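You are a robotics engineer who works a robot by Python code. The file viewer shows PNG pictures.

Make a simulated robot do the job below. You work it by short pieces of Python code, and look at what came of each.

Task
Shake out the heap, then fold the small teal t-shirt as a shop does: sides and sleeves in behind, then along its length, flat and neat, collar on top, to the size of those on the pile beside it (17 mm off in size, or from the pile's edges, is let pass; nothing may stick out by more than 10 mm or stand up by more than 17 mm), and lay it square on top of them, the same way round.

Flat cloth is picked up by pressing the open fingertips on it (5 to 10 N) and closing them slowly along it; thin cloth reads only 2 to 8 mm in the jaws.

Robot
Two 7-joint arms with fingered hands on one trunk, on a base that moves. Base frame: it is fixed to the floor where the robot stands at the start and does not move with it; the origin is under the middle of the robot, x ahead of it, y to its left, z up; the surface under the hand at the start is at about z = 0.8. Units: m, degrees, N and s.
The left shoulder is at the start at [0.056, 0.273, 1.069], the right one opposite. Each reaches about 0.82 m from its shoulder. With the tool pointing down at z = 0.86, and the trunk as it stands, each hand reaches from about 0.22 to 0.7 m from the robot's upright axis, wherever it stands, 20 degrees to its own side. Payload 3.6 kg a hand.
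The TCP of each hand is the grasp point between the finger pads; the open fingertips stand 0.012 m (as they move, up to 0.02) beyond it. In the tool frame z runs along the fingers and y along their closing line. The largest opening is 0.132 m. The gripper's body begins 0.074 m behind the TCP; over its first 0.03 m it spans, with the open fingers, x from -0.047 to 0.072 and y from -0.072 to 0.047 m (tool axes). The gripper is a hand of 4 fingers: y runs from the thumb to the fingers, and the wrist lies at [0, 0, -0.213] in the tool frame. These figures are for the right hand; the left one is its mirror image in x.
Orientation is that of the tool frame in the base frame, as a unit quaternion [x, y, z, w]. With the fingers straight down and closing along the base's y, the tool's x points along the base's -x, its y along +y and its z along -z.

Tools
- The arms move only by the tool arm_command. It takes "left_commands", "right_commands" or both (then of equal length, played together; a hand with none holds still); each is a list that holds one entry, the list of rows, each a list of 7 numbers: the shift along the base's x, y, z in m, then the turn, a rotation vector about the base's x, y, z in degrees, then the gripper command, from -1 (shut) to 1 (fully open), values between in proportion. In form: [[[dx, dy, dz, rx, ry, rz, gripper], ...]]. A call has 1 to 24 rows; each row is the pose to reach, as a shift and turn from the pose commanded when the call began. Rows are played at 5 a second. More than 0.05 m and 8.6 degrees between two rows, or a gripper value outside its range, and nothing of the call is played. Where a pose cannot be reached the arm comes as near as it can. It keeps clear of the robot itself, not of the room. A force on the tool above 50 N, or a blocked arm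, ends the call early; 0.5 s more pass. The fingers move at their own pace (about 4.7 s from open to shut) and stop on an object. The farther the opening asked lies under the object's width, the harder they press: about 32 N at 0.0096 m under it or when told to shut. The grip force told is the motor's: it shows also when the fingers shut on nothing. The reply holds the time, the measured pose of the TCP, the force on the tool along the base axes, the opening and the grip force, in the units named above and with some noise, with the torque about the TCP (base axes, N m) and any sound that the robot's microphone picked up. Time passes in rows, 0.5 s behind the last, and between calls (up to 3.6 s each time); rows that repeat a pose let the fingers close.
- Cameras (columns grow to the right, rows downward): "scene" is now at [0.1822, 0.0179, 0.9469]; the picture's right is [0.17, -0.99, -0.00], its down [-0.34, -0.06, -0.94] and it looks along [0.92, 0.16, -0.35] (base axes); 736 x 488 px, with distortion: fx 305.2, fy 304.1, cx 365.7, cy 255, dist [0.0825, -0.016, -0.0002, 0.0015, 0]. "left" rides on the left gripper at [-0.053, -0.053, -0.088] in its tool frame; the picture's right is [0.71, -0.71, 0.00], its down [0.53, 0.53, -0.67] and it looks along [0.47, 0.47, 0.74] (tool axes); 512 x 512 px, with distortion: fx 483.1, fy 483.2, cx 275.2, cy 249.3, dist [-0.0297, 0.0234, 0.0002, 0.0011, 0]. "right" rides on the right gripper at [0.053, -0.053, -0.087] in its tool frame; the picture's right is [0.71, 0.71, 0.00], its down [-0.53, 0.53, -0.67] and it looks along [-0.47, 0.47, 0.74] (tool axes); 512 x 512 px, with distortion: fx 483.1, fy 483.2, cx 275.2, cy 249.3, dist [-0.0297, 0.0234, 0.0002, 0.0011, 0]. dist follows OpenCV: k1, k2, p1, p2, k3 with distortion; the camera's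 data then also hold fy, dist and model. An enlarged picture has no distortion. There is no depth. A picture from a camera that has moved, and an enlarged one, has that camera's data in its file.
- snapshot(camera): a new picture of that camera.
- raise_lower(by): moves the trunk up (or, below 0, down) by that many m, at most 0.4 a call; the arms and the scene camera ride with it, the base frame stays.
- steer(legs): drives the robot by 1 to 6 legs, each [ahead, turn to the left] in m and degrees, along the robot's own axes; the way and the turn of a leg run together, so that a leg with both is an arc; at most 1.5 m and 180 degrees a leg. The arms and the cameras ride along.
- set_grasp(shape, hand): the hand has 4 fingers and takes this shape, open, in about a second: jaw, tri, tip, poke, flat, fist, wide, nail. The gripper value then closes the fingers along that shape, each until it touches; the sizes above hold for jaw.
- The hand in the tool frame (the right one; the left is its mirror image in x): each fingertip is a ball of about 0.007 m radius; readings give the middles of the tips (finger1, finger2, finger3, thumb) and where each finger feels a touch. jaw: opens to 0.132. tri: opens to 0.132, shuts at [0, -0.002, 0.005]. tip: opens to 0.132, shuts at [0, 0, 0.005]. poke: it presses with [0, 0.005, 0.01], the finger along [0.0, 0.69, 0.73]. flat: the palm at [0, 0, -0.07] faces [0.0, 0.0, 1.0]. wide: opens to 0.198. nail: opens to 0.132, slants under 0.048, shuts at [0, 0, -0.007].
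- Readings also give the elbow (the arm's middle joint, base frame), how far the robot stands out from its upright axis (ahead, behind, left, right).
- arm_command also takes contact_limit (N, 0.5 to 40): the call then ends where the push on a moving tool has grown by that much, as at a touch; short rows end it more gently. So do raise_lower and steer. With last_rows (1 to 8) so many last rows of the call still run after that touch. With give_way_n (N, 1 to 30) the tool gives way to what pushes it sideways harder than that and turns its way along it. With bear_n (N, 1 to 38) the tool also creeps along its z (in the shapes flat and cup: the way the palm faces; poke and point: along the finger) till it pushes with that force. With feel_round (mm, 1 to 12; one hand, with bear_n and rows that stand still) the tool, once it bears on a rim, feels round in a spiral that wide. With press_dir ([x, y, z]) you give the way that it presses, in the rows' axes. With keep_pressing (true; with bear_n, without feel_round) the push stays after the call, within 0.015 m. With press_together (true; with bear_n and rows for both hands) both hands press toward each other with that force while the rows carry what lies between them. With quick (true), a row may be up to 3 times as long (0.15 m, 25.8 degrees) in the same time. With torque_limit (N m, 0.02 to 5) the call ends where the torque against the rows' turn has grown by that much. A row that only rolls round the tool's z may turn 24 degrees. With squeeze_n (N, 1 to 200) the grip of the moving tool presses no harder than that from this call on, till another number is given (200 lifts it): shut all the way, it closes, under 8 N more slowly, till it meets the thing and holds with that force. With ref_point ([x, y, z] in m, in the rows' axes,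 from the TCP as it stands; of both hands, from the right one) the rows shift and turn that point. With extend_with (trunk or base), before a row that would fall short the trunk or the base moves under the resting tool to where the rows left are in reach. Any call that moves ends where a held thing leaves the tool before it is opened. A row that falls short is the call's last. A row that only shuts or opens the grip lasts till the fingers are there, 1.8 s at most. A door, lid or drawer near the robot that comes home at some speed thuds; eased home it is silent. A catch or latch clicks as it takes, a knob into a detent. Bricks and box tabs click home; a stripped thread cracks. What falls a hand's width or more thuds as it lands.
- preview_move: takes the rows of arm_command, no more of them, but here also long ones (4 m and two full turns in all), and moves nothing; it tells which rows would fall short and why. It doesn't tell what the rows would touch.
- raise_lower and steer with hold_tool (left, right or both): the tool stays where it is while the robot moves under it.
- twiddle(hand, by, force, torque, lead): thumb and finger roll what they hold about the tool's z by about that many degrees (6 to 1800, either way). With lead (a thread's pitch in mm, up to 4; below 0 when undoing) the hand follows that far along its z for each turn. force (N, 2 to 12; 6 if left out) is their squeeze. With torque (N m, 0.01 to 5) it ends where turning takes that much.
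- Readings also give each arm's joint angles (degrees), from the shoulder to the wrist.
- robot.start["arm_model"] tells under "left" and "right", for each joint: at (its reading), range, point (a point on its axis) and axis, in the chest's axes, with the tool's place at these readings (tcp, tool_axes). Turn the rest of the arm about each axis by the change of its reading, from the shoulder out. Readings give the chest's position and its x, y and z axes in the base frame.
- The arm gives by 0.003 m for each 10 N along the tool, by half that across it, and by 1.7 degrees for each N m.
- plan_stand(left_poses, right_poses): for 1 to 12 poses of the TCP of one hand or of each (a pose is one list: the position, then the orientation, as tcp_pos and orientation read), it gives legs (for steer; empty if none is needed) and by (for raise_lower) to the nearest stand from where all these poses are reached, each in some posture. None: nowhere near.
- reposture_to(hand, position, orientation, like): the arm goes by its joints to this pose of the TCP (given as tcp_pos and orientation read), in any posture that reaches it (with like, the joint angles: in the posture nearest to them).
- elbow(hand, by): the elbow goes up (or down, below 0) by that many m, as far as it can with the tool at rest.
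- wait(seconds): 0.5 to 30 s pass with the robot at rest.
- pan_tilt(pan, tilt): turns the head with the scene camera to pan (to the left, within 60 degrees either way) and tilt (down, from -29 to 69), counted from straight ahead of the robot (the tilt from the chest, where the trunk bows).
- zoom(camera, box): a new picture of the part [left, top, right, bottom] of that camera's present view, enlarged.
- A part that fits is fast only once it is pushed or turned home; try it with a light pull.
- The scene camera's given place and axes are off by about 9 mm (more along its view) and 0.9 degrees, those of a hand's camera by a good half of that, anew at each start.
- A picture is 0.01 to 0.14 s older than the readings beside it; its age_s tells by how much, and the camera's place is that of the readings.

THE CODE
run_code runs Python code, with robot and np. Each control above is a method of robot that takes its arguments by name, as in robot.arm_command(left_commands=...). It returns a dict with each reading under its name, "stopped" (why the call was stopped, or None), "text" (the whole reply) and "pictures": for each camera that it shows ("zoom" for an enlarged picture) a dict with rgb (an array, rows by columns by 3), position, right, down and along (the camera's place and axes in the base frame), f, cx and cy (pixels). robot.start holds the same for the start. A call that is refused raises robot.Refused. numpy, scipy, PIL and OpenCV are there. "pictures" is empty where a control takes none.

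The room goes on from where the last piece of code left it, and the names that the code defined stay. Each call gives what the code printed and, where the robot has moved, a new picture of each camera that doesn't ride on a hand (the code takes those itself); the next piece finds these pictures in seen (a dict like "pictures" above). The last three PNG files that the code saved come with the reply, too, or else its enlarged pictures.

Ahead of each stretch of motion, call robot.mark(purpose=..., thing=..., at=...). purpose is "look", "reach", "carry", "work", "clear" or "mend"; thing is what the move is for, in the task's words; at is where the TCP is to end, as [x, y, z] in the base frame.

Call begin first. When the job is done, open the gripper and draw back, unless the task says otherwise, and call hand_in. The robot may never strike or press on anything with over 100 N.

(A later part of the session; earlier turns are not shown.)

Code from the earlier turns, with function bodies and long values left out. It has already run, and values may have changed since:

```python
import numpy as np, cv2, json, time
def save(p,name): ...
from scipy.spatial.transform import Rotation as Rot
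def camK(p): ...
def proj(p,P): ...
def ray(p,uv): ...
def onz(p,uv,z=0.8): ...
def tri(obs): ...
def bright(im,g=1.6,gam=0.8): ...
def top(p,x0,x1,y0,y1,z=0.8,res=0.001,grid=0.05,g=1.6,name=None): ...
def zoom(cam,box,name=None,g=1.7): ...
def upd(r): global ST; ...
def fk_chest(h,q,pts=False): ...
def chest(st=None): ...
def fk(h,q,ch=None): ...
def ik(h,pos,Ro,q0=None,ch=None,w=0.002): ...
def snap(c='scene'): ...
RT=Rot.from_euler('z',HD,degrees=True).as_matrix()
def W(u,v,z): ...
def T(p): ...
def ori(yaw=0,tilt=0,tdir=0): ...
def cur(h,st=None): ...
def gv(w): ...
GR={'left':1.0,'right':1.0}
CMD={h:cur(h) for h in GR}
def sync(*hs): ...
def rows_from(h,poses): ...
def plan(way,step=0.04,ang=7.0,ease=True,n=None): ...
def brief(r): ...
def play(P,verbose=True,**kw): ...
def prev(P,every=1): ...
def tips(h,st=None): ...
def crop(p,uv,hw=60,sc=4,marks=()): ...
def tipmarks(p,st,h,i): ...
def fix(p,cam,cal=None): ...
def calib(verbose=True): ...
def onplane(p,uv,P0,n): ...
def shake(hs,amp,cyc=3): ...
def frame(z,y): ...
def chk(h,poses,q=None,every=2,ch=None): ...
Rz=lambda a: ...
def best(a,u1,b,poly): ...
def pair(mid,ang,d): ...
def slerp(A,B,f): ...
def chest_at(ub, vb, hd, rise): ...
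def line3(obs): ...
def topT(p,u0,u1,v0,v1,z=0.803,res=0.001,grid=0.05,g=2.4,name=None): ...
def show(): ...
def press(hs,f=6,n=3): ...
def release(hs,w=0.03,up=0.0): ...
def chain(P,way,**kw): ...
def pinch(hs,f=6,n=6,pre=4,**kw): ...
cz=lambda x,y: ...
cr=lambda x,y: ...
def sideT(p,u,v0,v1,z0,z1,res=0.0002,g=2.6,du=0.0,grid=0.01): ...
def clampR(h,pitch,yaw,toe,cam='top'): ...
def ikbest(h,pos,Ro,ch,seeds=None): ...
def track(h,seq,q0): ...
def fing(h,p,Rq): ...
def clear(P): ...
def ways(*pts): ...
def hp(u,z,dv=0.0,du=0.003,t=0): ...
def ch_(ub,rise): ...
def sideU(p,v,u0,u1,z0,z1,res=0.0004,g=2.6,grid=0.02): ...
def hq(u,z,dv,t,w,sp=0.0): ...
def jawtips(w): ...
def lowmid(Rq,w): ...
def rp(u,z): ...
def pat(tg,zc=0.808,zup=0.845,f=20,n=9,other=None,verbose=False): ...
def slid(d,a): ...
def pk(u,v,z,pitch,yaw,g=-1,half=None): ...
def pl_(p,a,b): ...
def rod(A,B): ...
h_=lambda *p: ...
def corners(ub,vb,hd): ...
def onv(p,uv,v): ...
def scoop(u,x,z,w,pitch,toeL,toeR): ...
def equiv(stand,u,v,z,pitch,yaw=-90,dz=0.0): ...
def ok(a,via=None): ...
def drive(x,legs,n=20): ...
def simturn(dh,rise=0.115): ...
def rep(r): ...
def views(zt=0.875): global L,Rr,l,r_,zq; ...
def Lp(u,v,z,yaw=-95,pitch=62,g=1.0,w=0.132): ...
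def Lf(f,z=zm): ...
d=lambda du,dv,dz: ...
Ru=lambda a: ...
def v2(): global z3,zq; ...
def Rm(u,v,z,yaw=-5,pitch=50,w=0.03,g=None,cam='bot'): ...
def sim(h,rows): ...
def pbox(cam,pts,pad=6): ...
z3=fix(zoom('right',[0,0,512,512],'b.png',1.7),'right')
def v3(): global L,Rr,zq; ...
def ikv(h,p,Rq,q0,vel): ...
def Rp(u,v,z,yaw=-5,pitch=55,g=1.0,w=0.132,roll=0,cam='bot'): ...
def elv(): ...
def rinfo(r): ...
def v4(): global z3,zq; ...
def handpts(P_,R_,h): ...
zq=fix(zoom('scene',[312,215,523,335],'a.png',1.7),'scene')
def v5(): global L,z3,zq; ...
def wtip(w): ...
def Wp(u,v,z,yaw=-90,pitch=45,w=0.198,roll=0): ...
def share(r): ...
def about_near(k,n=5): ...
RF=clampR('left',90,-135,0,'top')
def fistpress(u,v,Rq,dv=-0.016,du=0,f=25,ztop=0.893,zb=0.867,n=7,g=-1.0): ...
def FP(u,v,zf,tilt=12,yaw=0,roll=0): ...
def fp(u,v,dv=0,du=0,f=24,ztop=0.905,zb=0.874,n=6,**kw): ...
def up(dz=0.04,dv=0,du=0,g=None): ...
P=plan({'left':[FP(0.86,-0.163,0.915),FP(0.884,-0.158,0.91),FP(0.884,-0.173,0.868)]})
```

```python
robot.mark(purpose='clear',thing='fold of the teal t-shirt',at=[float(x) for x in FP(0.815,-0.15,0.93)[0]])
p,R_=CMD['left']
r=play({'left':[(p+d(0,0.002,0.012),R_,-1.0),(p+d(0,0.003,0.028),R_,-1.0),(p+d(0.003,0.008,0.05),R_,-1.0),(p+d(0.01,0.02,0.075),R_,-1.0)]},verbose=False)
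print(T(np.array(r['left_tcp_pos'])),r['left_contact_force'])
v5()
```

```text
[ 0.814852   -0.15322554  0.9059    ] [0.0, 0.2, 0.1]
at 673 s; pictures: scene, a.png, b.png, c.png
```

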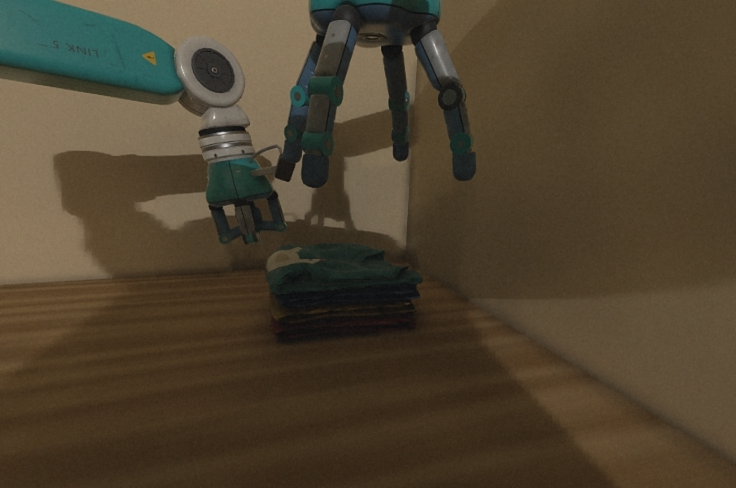

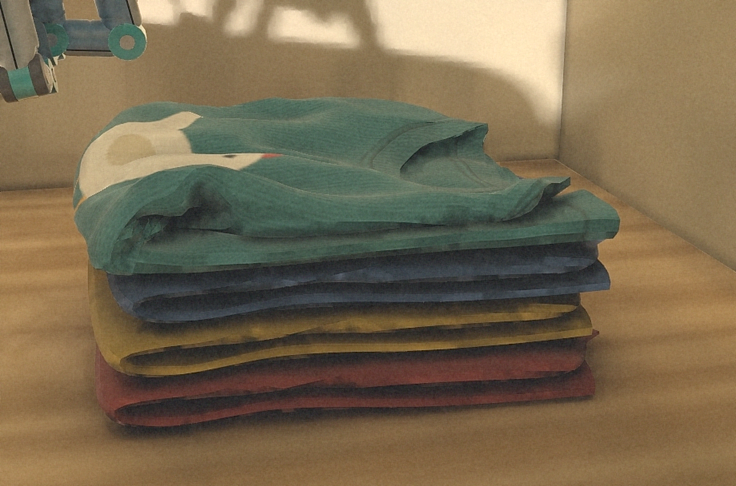

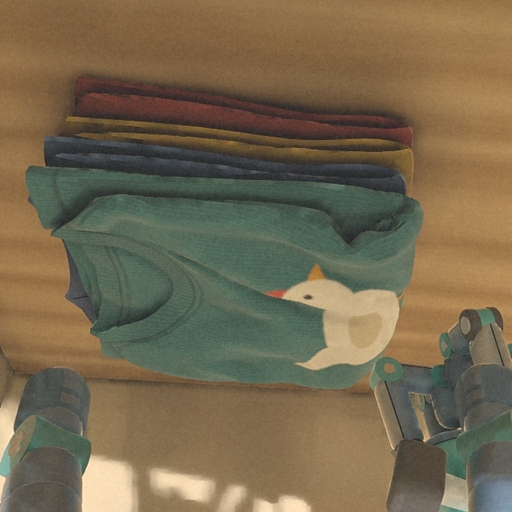

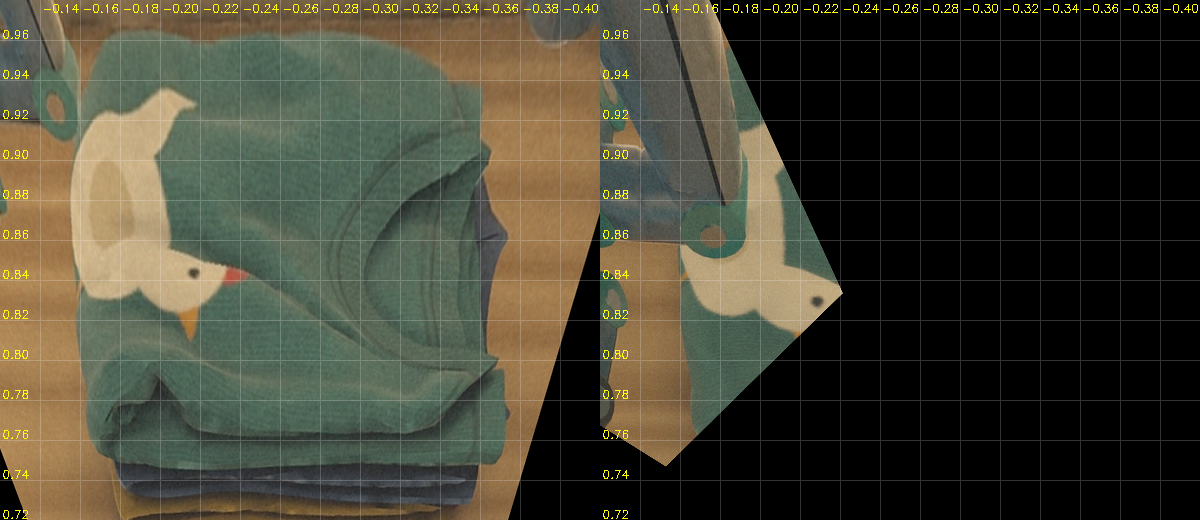

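```python
def onu(p,uv,u):
    o=T(np.array(p['position'])); q=T(onz(p,uv,0.5)); q=np.ravel(q); dd=q-o
    return o+dd*(u-o[0])/dd[0]
for k,(a,b,z) in {'blue hem corner':((60,131),(45,138),0.843),'blue fold corner':((421,177),(404,178),0.85),'blue far tip':((71,291),(65,296),0.858),'yellow hem':((79,112),(67,118),0.825),'red hem':((83,75),(78,77),0.805),'red fold':((417,128),(412,130),0.812)}.items():
    A_=np.ravel(T(onz(z3,a,z))); B_=np.ravel(T(onz(z3,b,z))); print(k,A_.round(3),B_.round(3),(B_-A_).round(4))
for k,(uv,u) in {'near hump':((200,165),0.787),'far top':((310,98),0.912),'far corner':((150,101),0.915),'near tip':((568,178),0.78),'far tip':((487,124),0.878),'blue top near':((350,255),0.757),'bottom half top':((350,243),0.757),'top edge':((350,222),0.766),'mid ridge':((270,152),0.825)}.items():
    print(k,onu(zq,uv,u).round(3))
```

```text
blue hem corner [ 0.752 -0.361  0.843] [ 0.757 -0.37   0.843] [ 0.0056 -0.0094  0.    ]
blue fold corner [ 0.76  -0.163  0.85 ] [ 0.761 -0.172  0.85 ] [ 0.0016 -0.009   0.    ]
blue far tip [ 0.879 -0.377  0.858] [ 0.886 -0.383  0.858] [ 0.0066 -0.0055  0.    ]
yellow hem [ 0.752 -0.355  0.825] [ 0.757 -0.363  0.825] [ 0.0048 -0.0077  0.    ]
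red hem [ 0.742 -0.356  0.805] [ 0.743 -0.359  0.805] [ 0.0016 -0.0031  0.    ]
red fold [ 0.756 -0.162  0.812] [ 0.758 -0.165  0.812] [ 0.0017 -0.0025  0.    ]
near hump [ 0.787 -0.206  0.901]
far top [ 0.912 -0.272  0.901]
far corner [ 0.915 -0.192  0.902]
near tip [ 0.78  -0.359  0.889]
far tip [ 0.878 -0.357  0.891]
blue top near [ 0.757 -0.259  0.87 ]
bottom half top [ 0.757 -0.259  0.875]
top edge [ 0.766 -0.261  0.881]
mid ridge [ 0.825 -0.238  0.895]
at 673 s; pictures: none, as the robot has not moved
```

```python
robot.mark(purpose='reach',thing='fold of the teal t-shirt',at=[float(x) for x in Lp(0.846,-0.160,0.895,-90)[0]])
p,R_=CMD['left']
r=play(plan({'left':[(W(0.83,-0.17,0.945),clampR('left',72,-115,0,'top'),1.0)]},step=0.02,ang=5),verbose=False)
r=robot.set_grasp(shape='jaw',hand='left'); upd(r); GR['left']=1.0
r=play(plan({'left':[Lp(0.846,-0.150,0.92,-90)]},step=0.02,ang=5))
print(r['left_fingertips']); print(np.round([T(t) for t in tips('left')],4))
v5()
```

```text
t=677.1 stopped=None
 left T=[ 0.8466 -0.1956  0.9485] F=[0.2, 0.1, 0.4] w=0.1313 gf=0.1 q=[81.7, 51.8, -65.1, 72.1, -76.9, 70.1, -75.5] elbowT=[0.68 0.14 1.12]
 right T=[ 0.6172 -0.2447  1.0286] F=[-0.2, 0.1, -0.4] w=0.1319 gf=0.0 q=[138.3, 21.6, -109.0, 85.9, 131.7, -61.6, 2.1] elbowT=[ 0.37 -0.42  1.33]
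 > left joints allow a turn about the tool's z of: [90.0, -280.0]
 chest [ 0.219 -0.125  1.095]
[[-0.0733, 0.0001, 0.0058], [0.0, 0.0722, 0.0046], [0.072, 0.0003, 0.0045], [-0.0008, -0.0726, 0.0052]]
[[ 0.8988 -0.2437  0.9676]
 [ 0.8973 -0.1523  0.9205]
 [ 0.7956 -0.1528  0.9206]
 [ 0.7961 -0.2442  0.9682]]
at 677 s; pictures: scene, a.png, b.png, c.png
```

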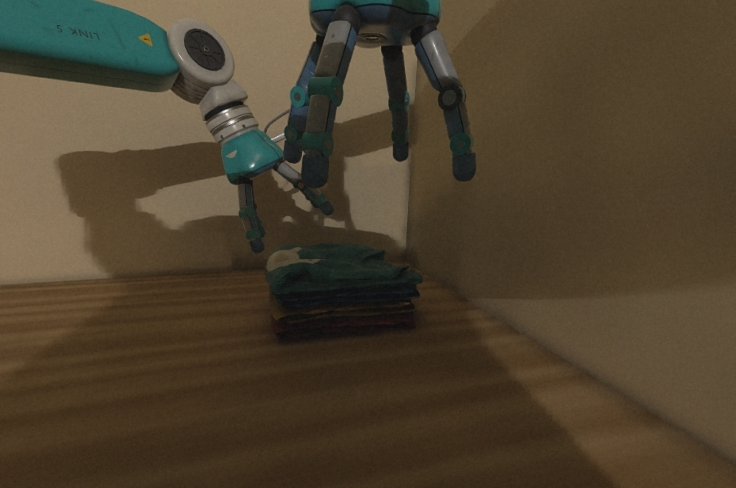

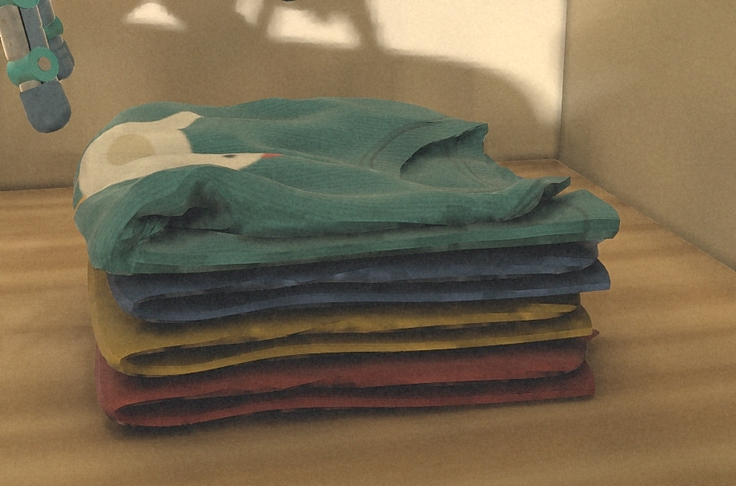

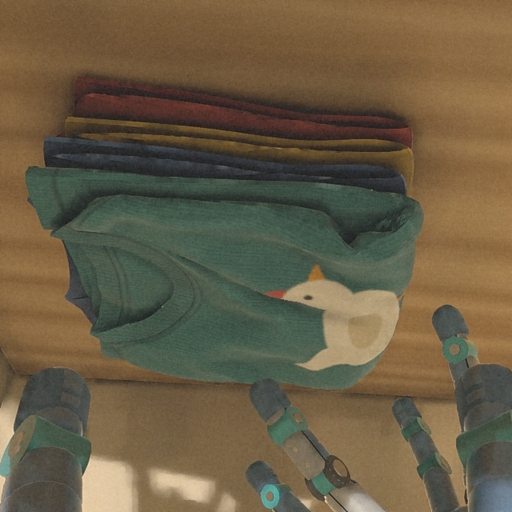

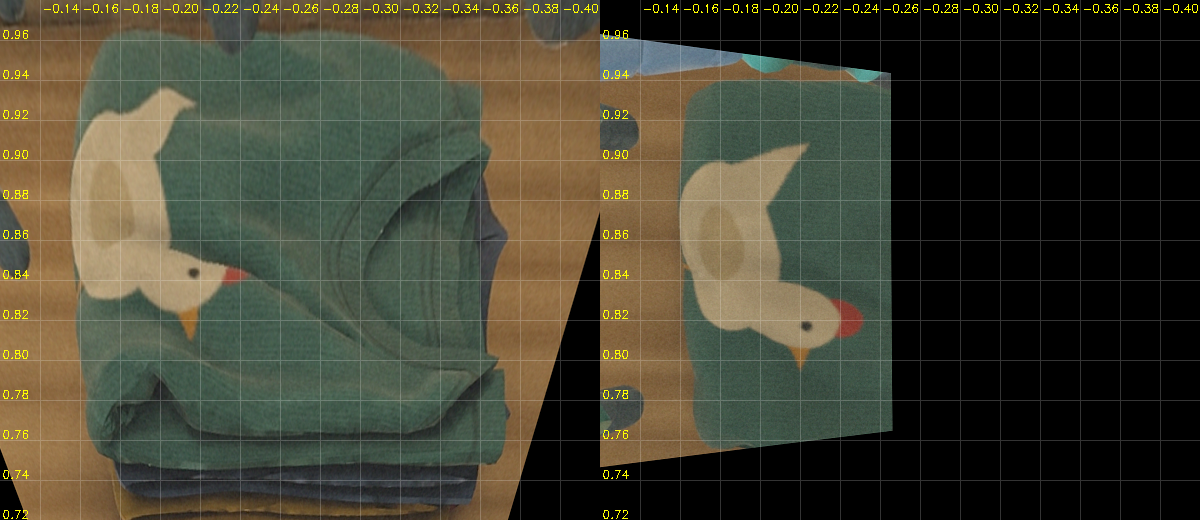

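```python
way={'left':[Lp(0.845,-0.157,0.893,-86),Lp(0.845,-0.162,0.881,-86.5),Lp(0.845,-0.174,0.879,-89),Lp(0.845,-0.185,0.879,-91.5)]}
robot.mark(purpose='work',thing='teal t-shirt: roll its fold flush with the pile and press it',at=[float(x) for x in way['left'][-1][0]])
P=plan({'left':way['left'][:1]},step=0.012,ang=3)
P=chain(P,{'left':way['left'][1:]},step=0.005,ang=2)
r=play(P,verbose=False); share(r)
v5()
```

```text
F [-0.3  1.1  0.6] M [-0.   -0.08  0.04] centre of push u 0.993 tips [ 0.8959 -0.1881  0.8791] [ 0.7942 -0.1856  0.8791] []
at 680 s; pictures: scene, a.png, b.png, c.png
```

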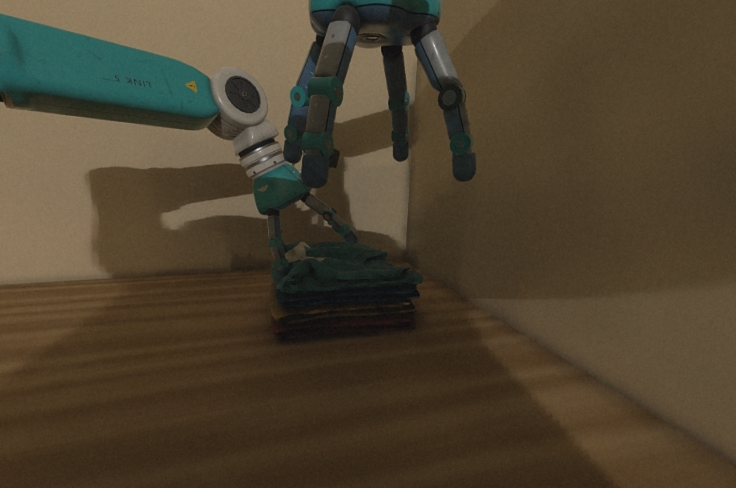

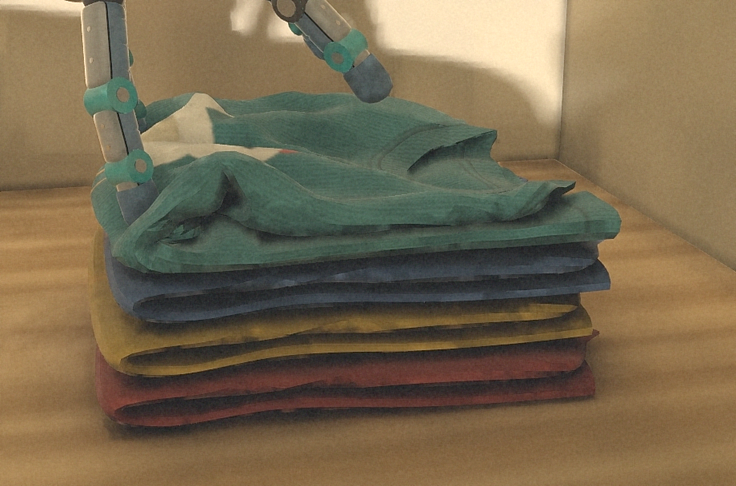

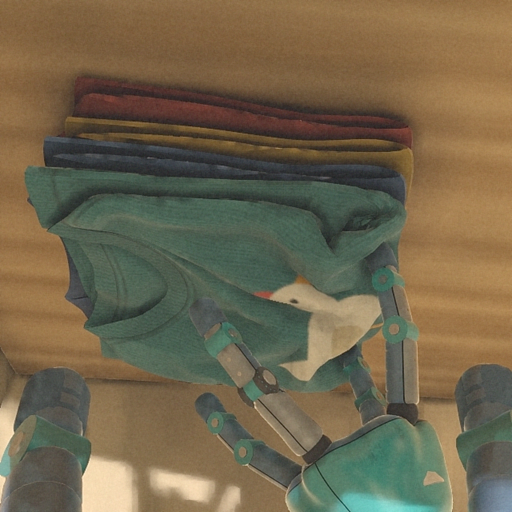

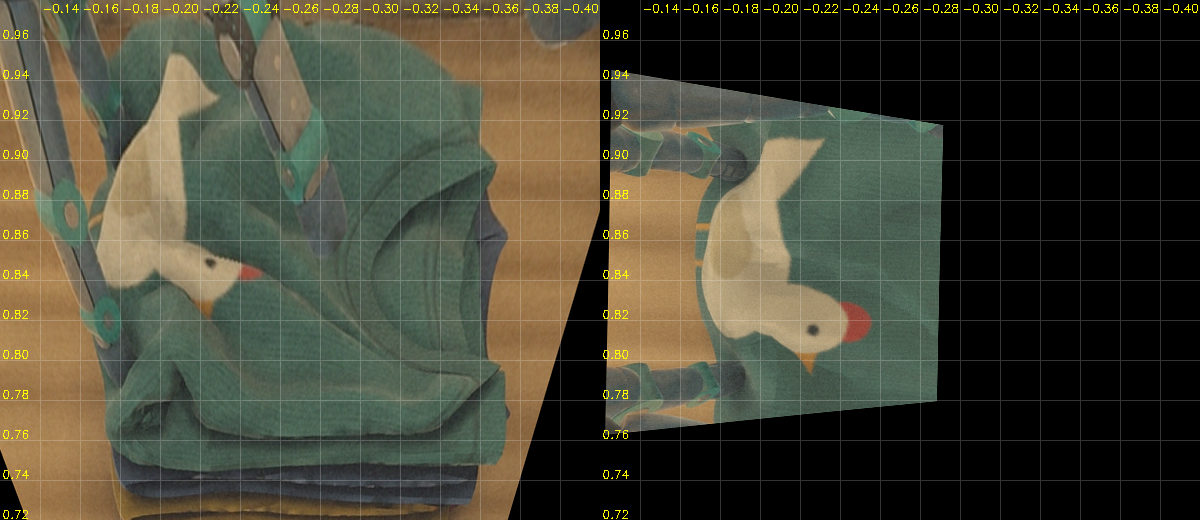

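```python
p,R_=CMD['left']
r=play({'left':[(p,R_,1.0)]*7},bear_n=16,press_dir=[0,0,-1],verbose=False); share(r)
pc,_=cur('left'); CMD['left']=(pc-np.array([0,0,0.00055*r['left_contact_force'][2]]),R_)
v5()
```

```text
F [ 0.8  1.3 16.1] M [ 0.73 -0.05 -0.02] centre of push u 0.845 tips [ 0.896  -0.1881  0.8741] [ 0.7943 -0.1857  0.8731] []
at 683 s; pictures: scene, a.png, b.png, c.png
```

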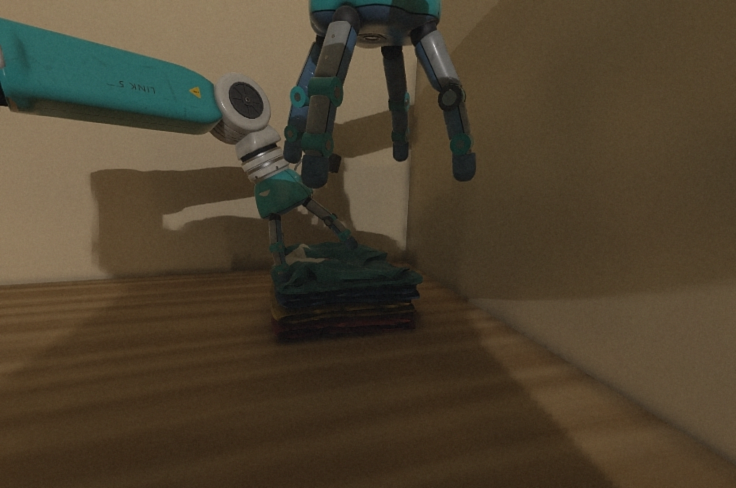

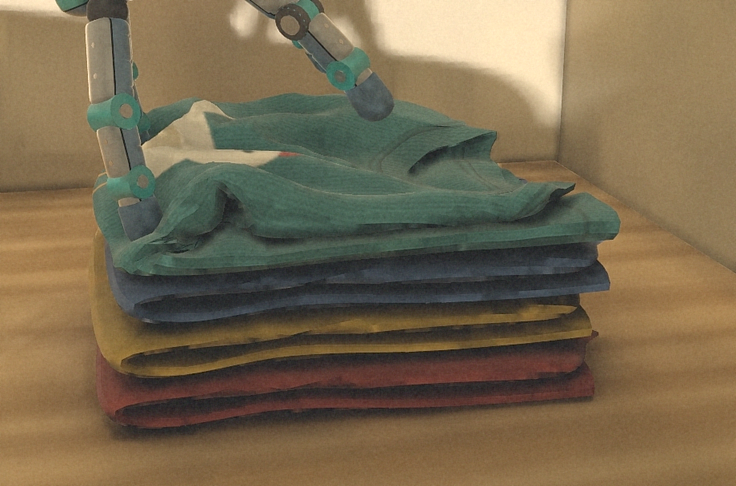

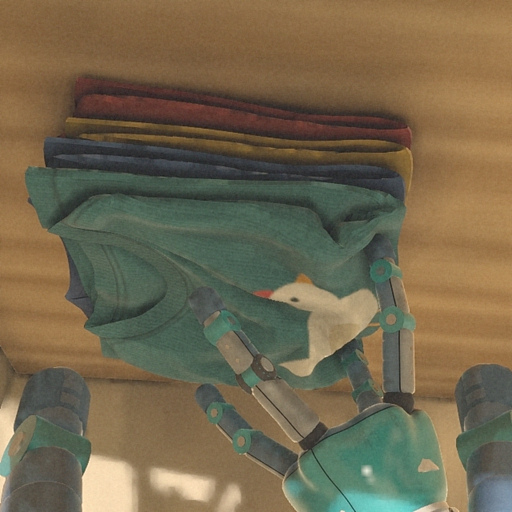

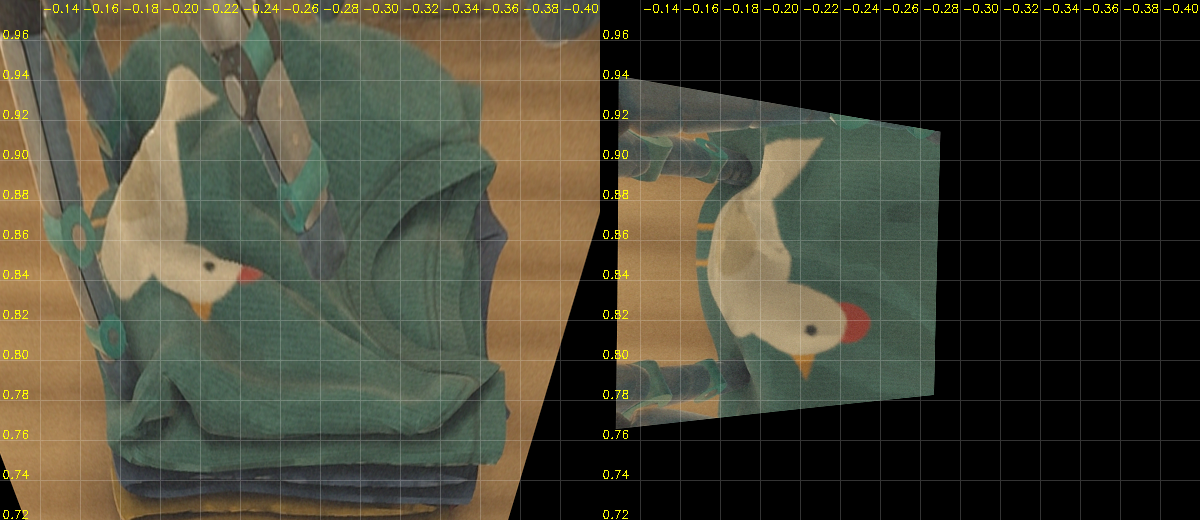

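```python
robot.mark(purpose='reach',thing='both shoulders of the teal t-shirt',at=[float(x) for x in Wp(0.846,-0.318,0.88,-90,42)[0]])
r=up(0.055,dv=-0.005)
r=robot.set_grasp(shape='wide',hand='left'); upd(r); GR['left']=1.0
P=plan({'left':[Wp(0.846,-0.24,0.932,-90,52),Wp(0.846,-0.316,0.918,-90,42)]},step=0.025,ang=5)
r=play(P,verbose=False); share(r); print(r['left_fingertips'])
v5()
z6=fix(zoom('left',[30,140,512,512],None,2.0),'left')
topT(z6,0.735,0.955,-0.41,-0.27,z=0.878,res=0.0003,grid=0.01,g=2.2,name='b.png');
```

```text
F [0.3 0.2 0.4] M [ 0.01  0.02 -0.04] centre of push u 0.759 tips [ 0.9182 -0.318   0.9167] [ 0.7741 -0.3176  0.9163] []
[[-0.1038, 0.0002, -0.0177], [-0.0002, 0.1019, -0.0157], [0.1021, 0.0005, -0.0153], [0.0001, -0.1034, -0.0178]]
at 687 s; pictures: scene, a.png, c.png, b.png
```

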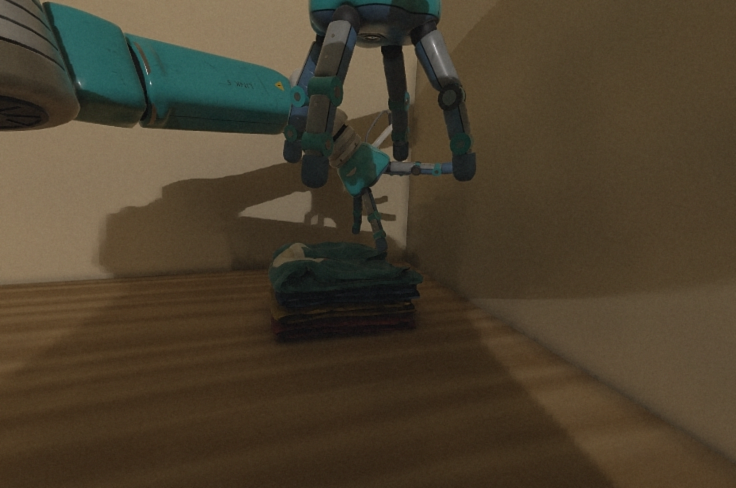

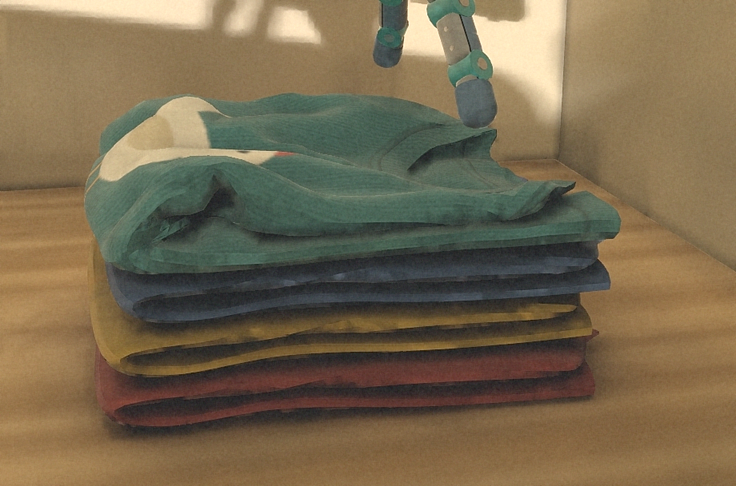

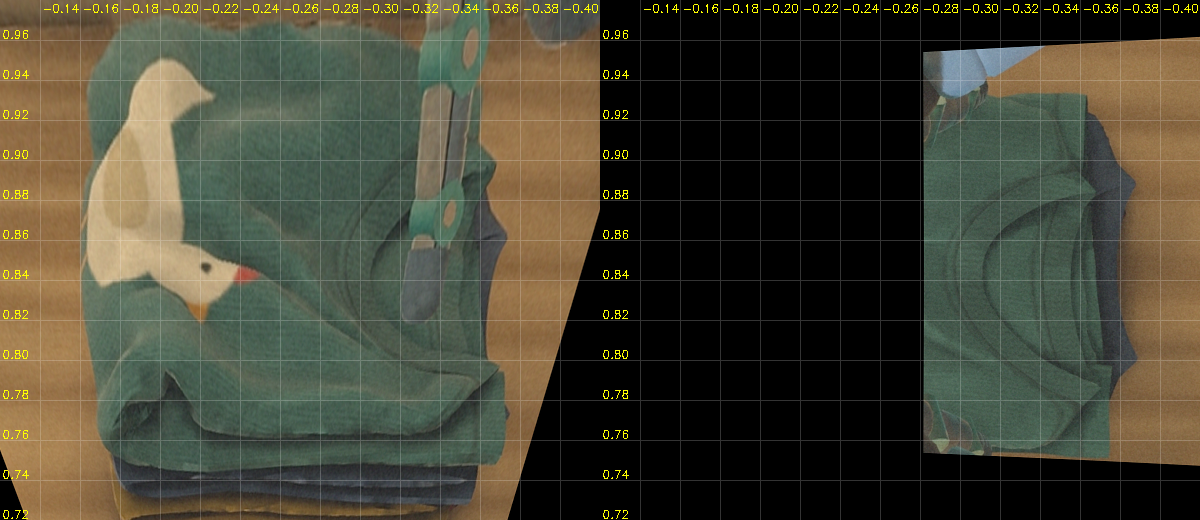

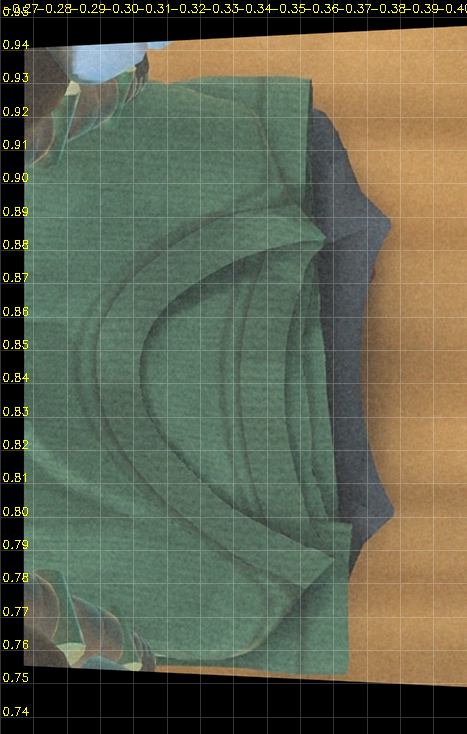

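```python
P=plan({'left':[Wp(0.845,-0.319,0.895,-90,42,roll=0.3),Wp(0.845,-0.320,0.880,-90,42,roll=0.3)]},step=0.008,ang=3)
r=play(P,verbose=False); share(r)
p,Rq=CMD['left']
r=play({'left':[(p,Rq,1.0)]*7},bear_n=4,press_dir=[0,0,-1],verbose=False); share(r); print(r['left_fingertips'])
```

```text
F [0.  0.3 2.1] M [ 0.16 -0.05  0.01] centre of push u 0.868 tips [ 0.9179 -0.3205  0.8798] [ 0.7733 -0.3211  0.8786] []
F [ 0.2 -1.1  4.2] M [ 0.23 -0.04 -0.03] centre of push u 0.852 tips [ 0.9197 -0.3184  0.8773] [ 0.7702 -0.3182  0.8761] []
[[-0.1029, -0.0002, -0.0184], [-0.0004, 0.1054, -0.0186], [0.1054, -0.0003, -0.0186], [0.0001, -0.1034, -0.0178]]
at 691 s; pictures: scene
```

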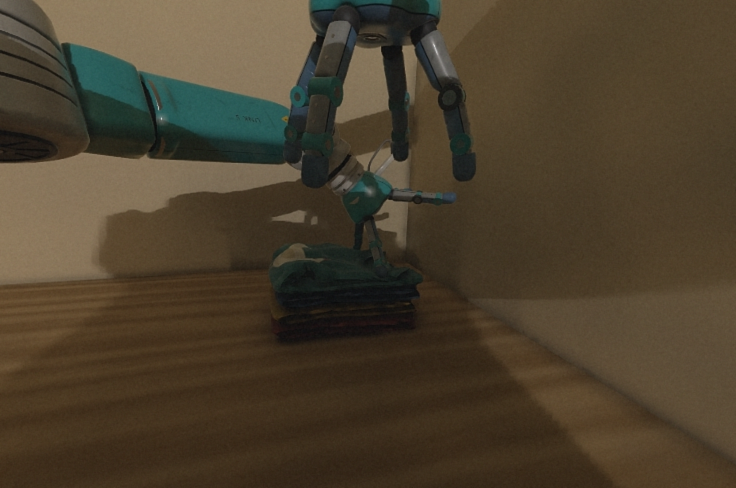

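```python
robot.mark(purpose='work',thing='teal t-shirt: smooth both shoulders out over the hem',at=[float(x) for x in CMD['left'][0]+d(0,-0.022,0)])
p,Rq=CMD['left']
r=play({'left':[(p+d(0,-0.0033*k,0),Rq,1.0) for k in (1,2,3,4)]},bear_n=4,press_dir=[0,0,-1],verbose=False); share(r)
v5()
```

```text
F [0.2 1.8 2.5] M [ 0.21 -0.09  0.02] centre of push u 0.876 tips [ 0.9205 -0.3297  0.8767] [ 0.7709 -0.3295  0.8758] []
at 692 s; pictures: scene, a.png, b.png, c.png
```

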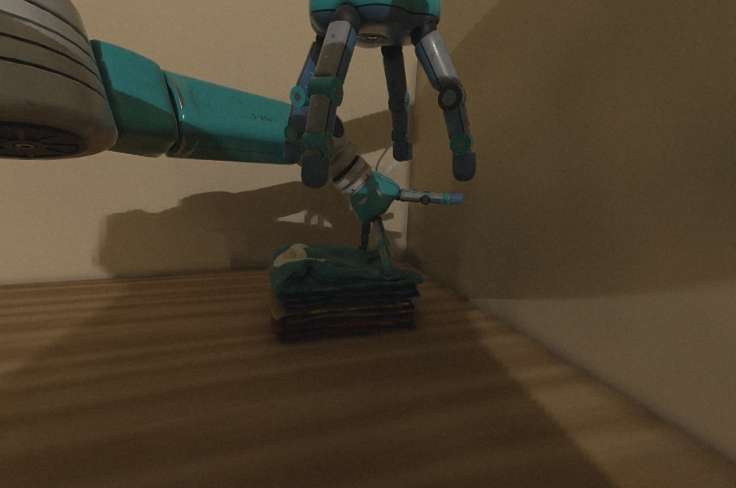

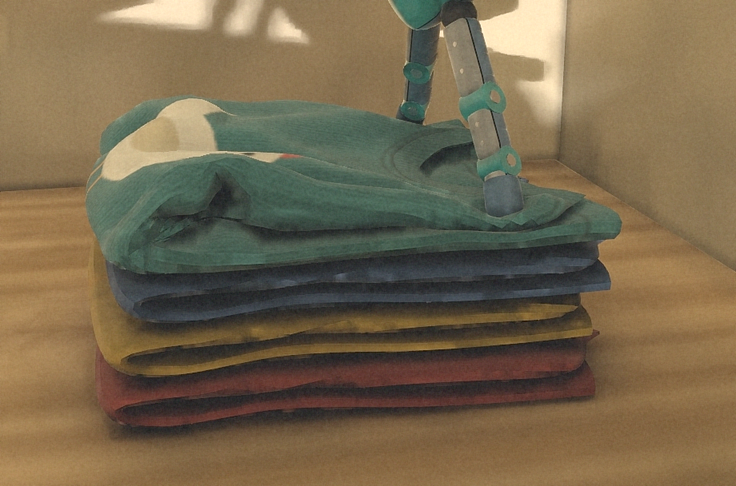

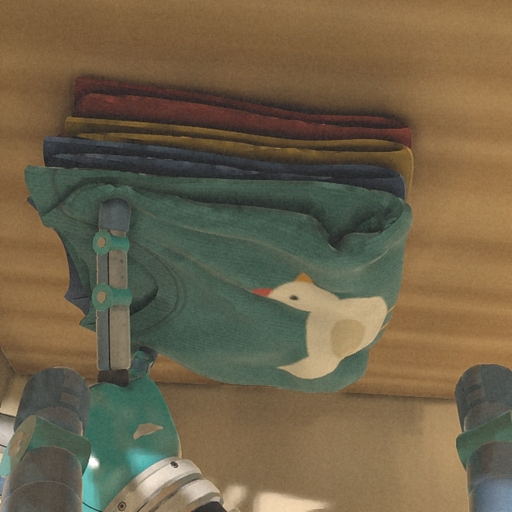

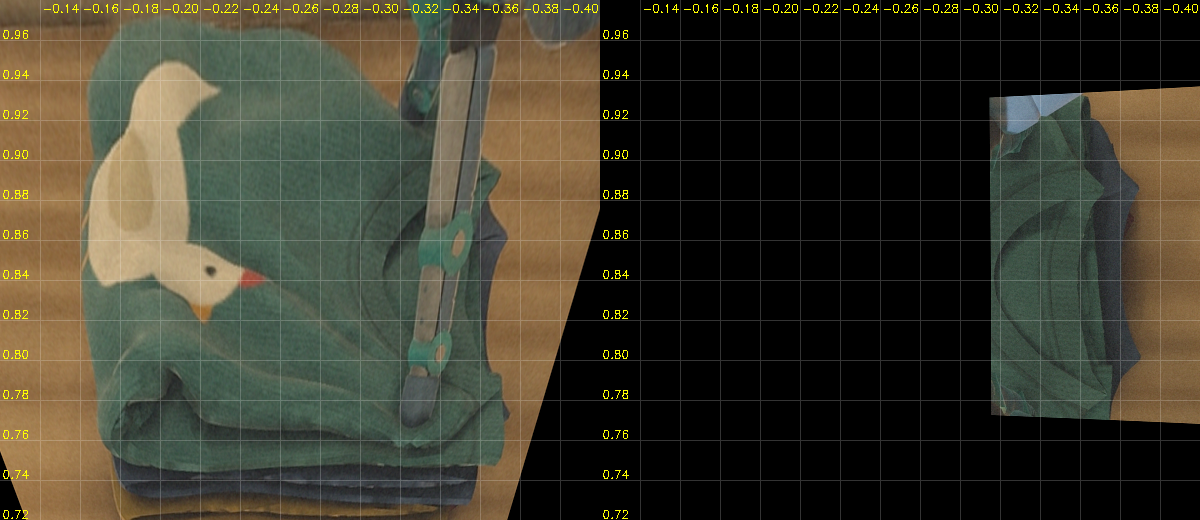

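```python
p,Rq=CMD['left']
P={'left':[(p+d(0,-0.0033*k,0),Rq,1.0) for k in (1,2,3,4)]}
r=play(P,bear_n=4.5,press_dir=[0,0,-1],verbose=False); share(r); print(r['left_joint angles'])
v5()
```

```text
F [0.5 1.4 3.3] M [ 0.29 -0.11  0.  ] centre of push u 0.87 tips [ 0.9199 -0.3437  0.8751] [ 0.7703 -0.3434  0.8742] []
[85.4, 14.2, -56.8, 24.8, -73.0, 55.2, -97.2]
at 694 s; pictures: scene, a.png, b.png, c.png
```

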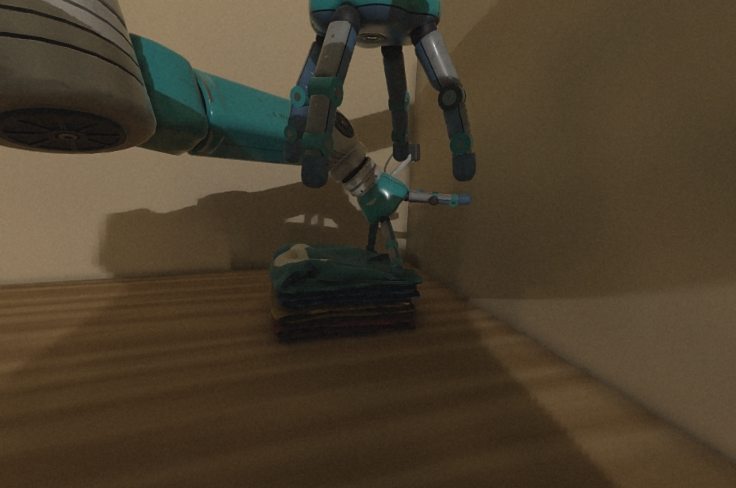

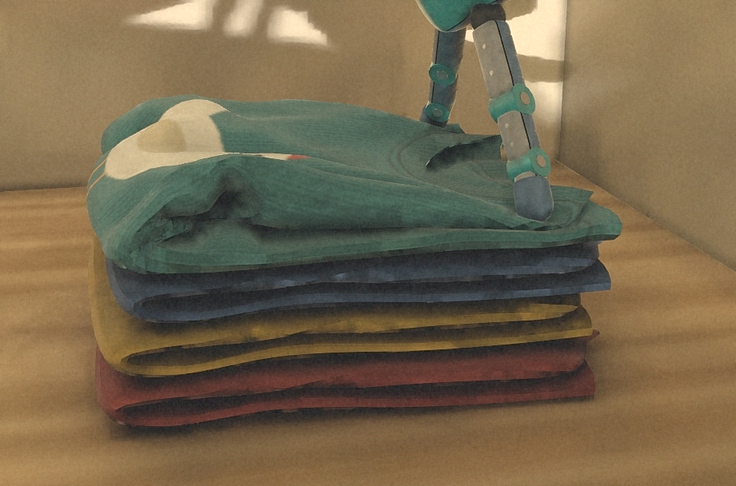

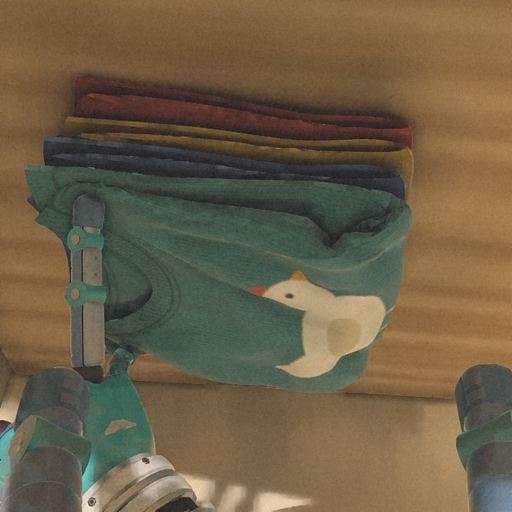

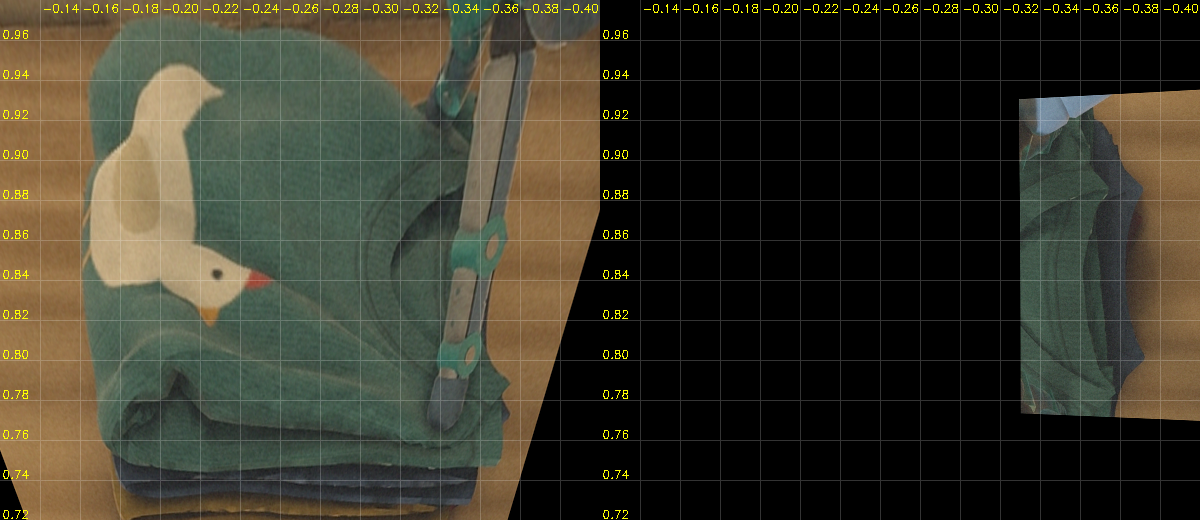

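```python
robot.mark(purpose='reach',thing='fold of the teal t-shirt',at=[float(x) for x in FP(0.845,-0.181,0.87,tilt=10)[0]])
p,Rq=CMD['left']
r=play(plan({'left':[(p+d(0,0.001,0.02),Rq,1.0),(p+d(0,0.03,0.048),Ru(5)@Rq,1.0)]},step=0.015),verbose=False)
r=robot.set_grasp(shape='fist',hand='left'); upd(r); GR['left']=1.0
P=plan({'left':[(W(0.845,-0.25,0.93),clampR('left',62,-115,0,'top'),-1.0),FP(0.845,-0.15,0.935,tilt=10)]},step=0.016,ang=4)
P['left']=[(a,b,-1.0) for a,b,c in P['left']]
print(len(P['left']))
r=play(P,verbose=False)
print(r['left_fingertips'])
if np.array(r['left_fingertips'])[:3,2].max()>-0.048:
    p,Rq=CMD['left']; r=play({'left':[(p,Rq,-1.0)]},verbose=False); print(r['left_fingertips'])
v5()
```

```text
17
[[-0.0051, 0.0004, -0.0148], [0.0003, 0.0072, -0.0143], [0.0042, -0.0008, -0.0158], [-0.0003, 0.0039, -0.0257]]
[[-0.0051, 0.0004, -0.0148], [0.0003, 0.0072, -0.0143], [0.0047, -0.0007, -0.0151], [-0.0003, 0.0039, -0.0257]]
at 702 s; pictures: scene, a.png, b.png, c.png
```

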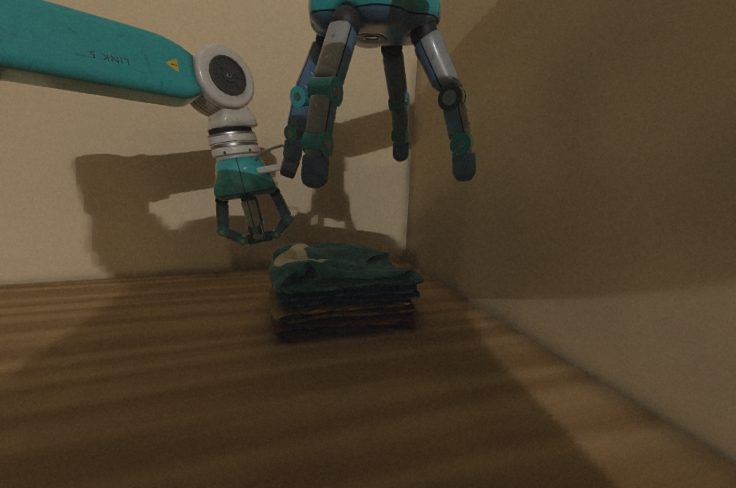

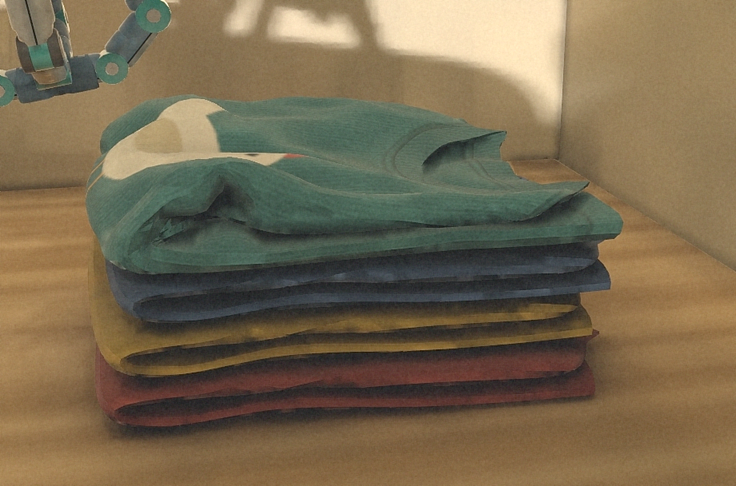

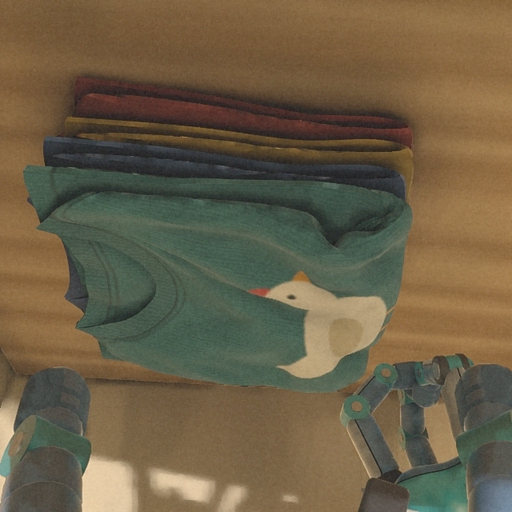

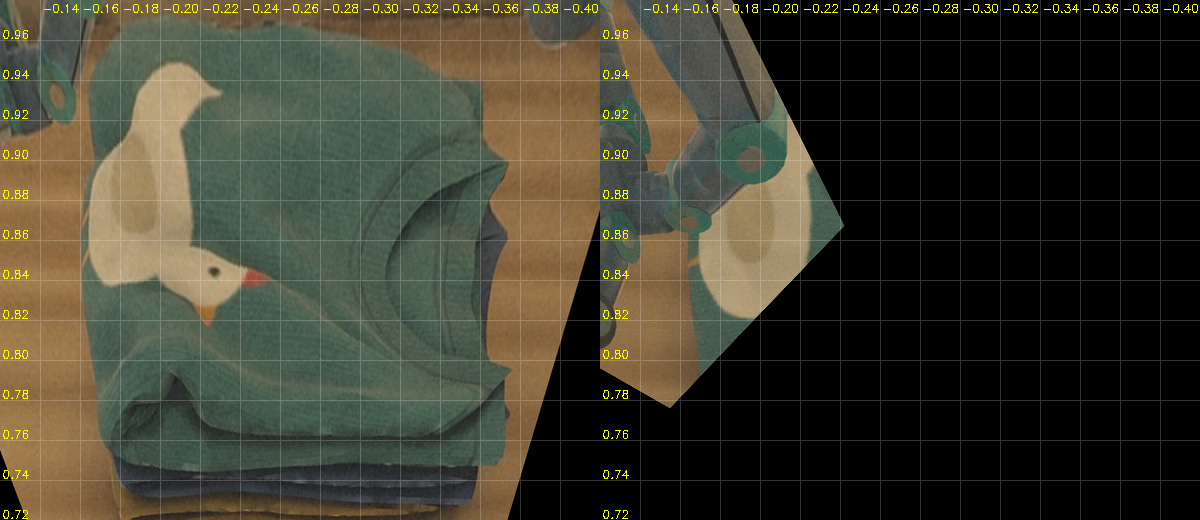

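```python
robot.mark(purpose='work',thing='teal t-shirt: press its fold flat',at=[float(x) for x in FP(0.845,-0.182,0.87,tilt=7)[0]])
o=0.019
P=plan({'left':[FP(0.846,-0.152,0.902+o,tilt=7),FP(0.846,-0.165,0.886+o,tilt=7),FP(0.846,-0.176,0.877+o,tilt=7),FP(0.846,-0.180,0.873+o,tilt=7)]},step=0.006,ang=4)
r=play(P,verbose=False); print(r['left_contact_force'],r['left_fingertips'])
v5()
```

```text
[-0.6, 0.5, 3.5] [[-0.0094, 0.0002, -0.0584], [0.0003, 0.0012, -0.0531], [0.009, -0.0002, -0.0587], [-0.0002, -0.006, -0.0077]]
at 705 s; pictures: scene, a.png, b.png, c.png
```

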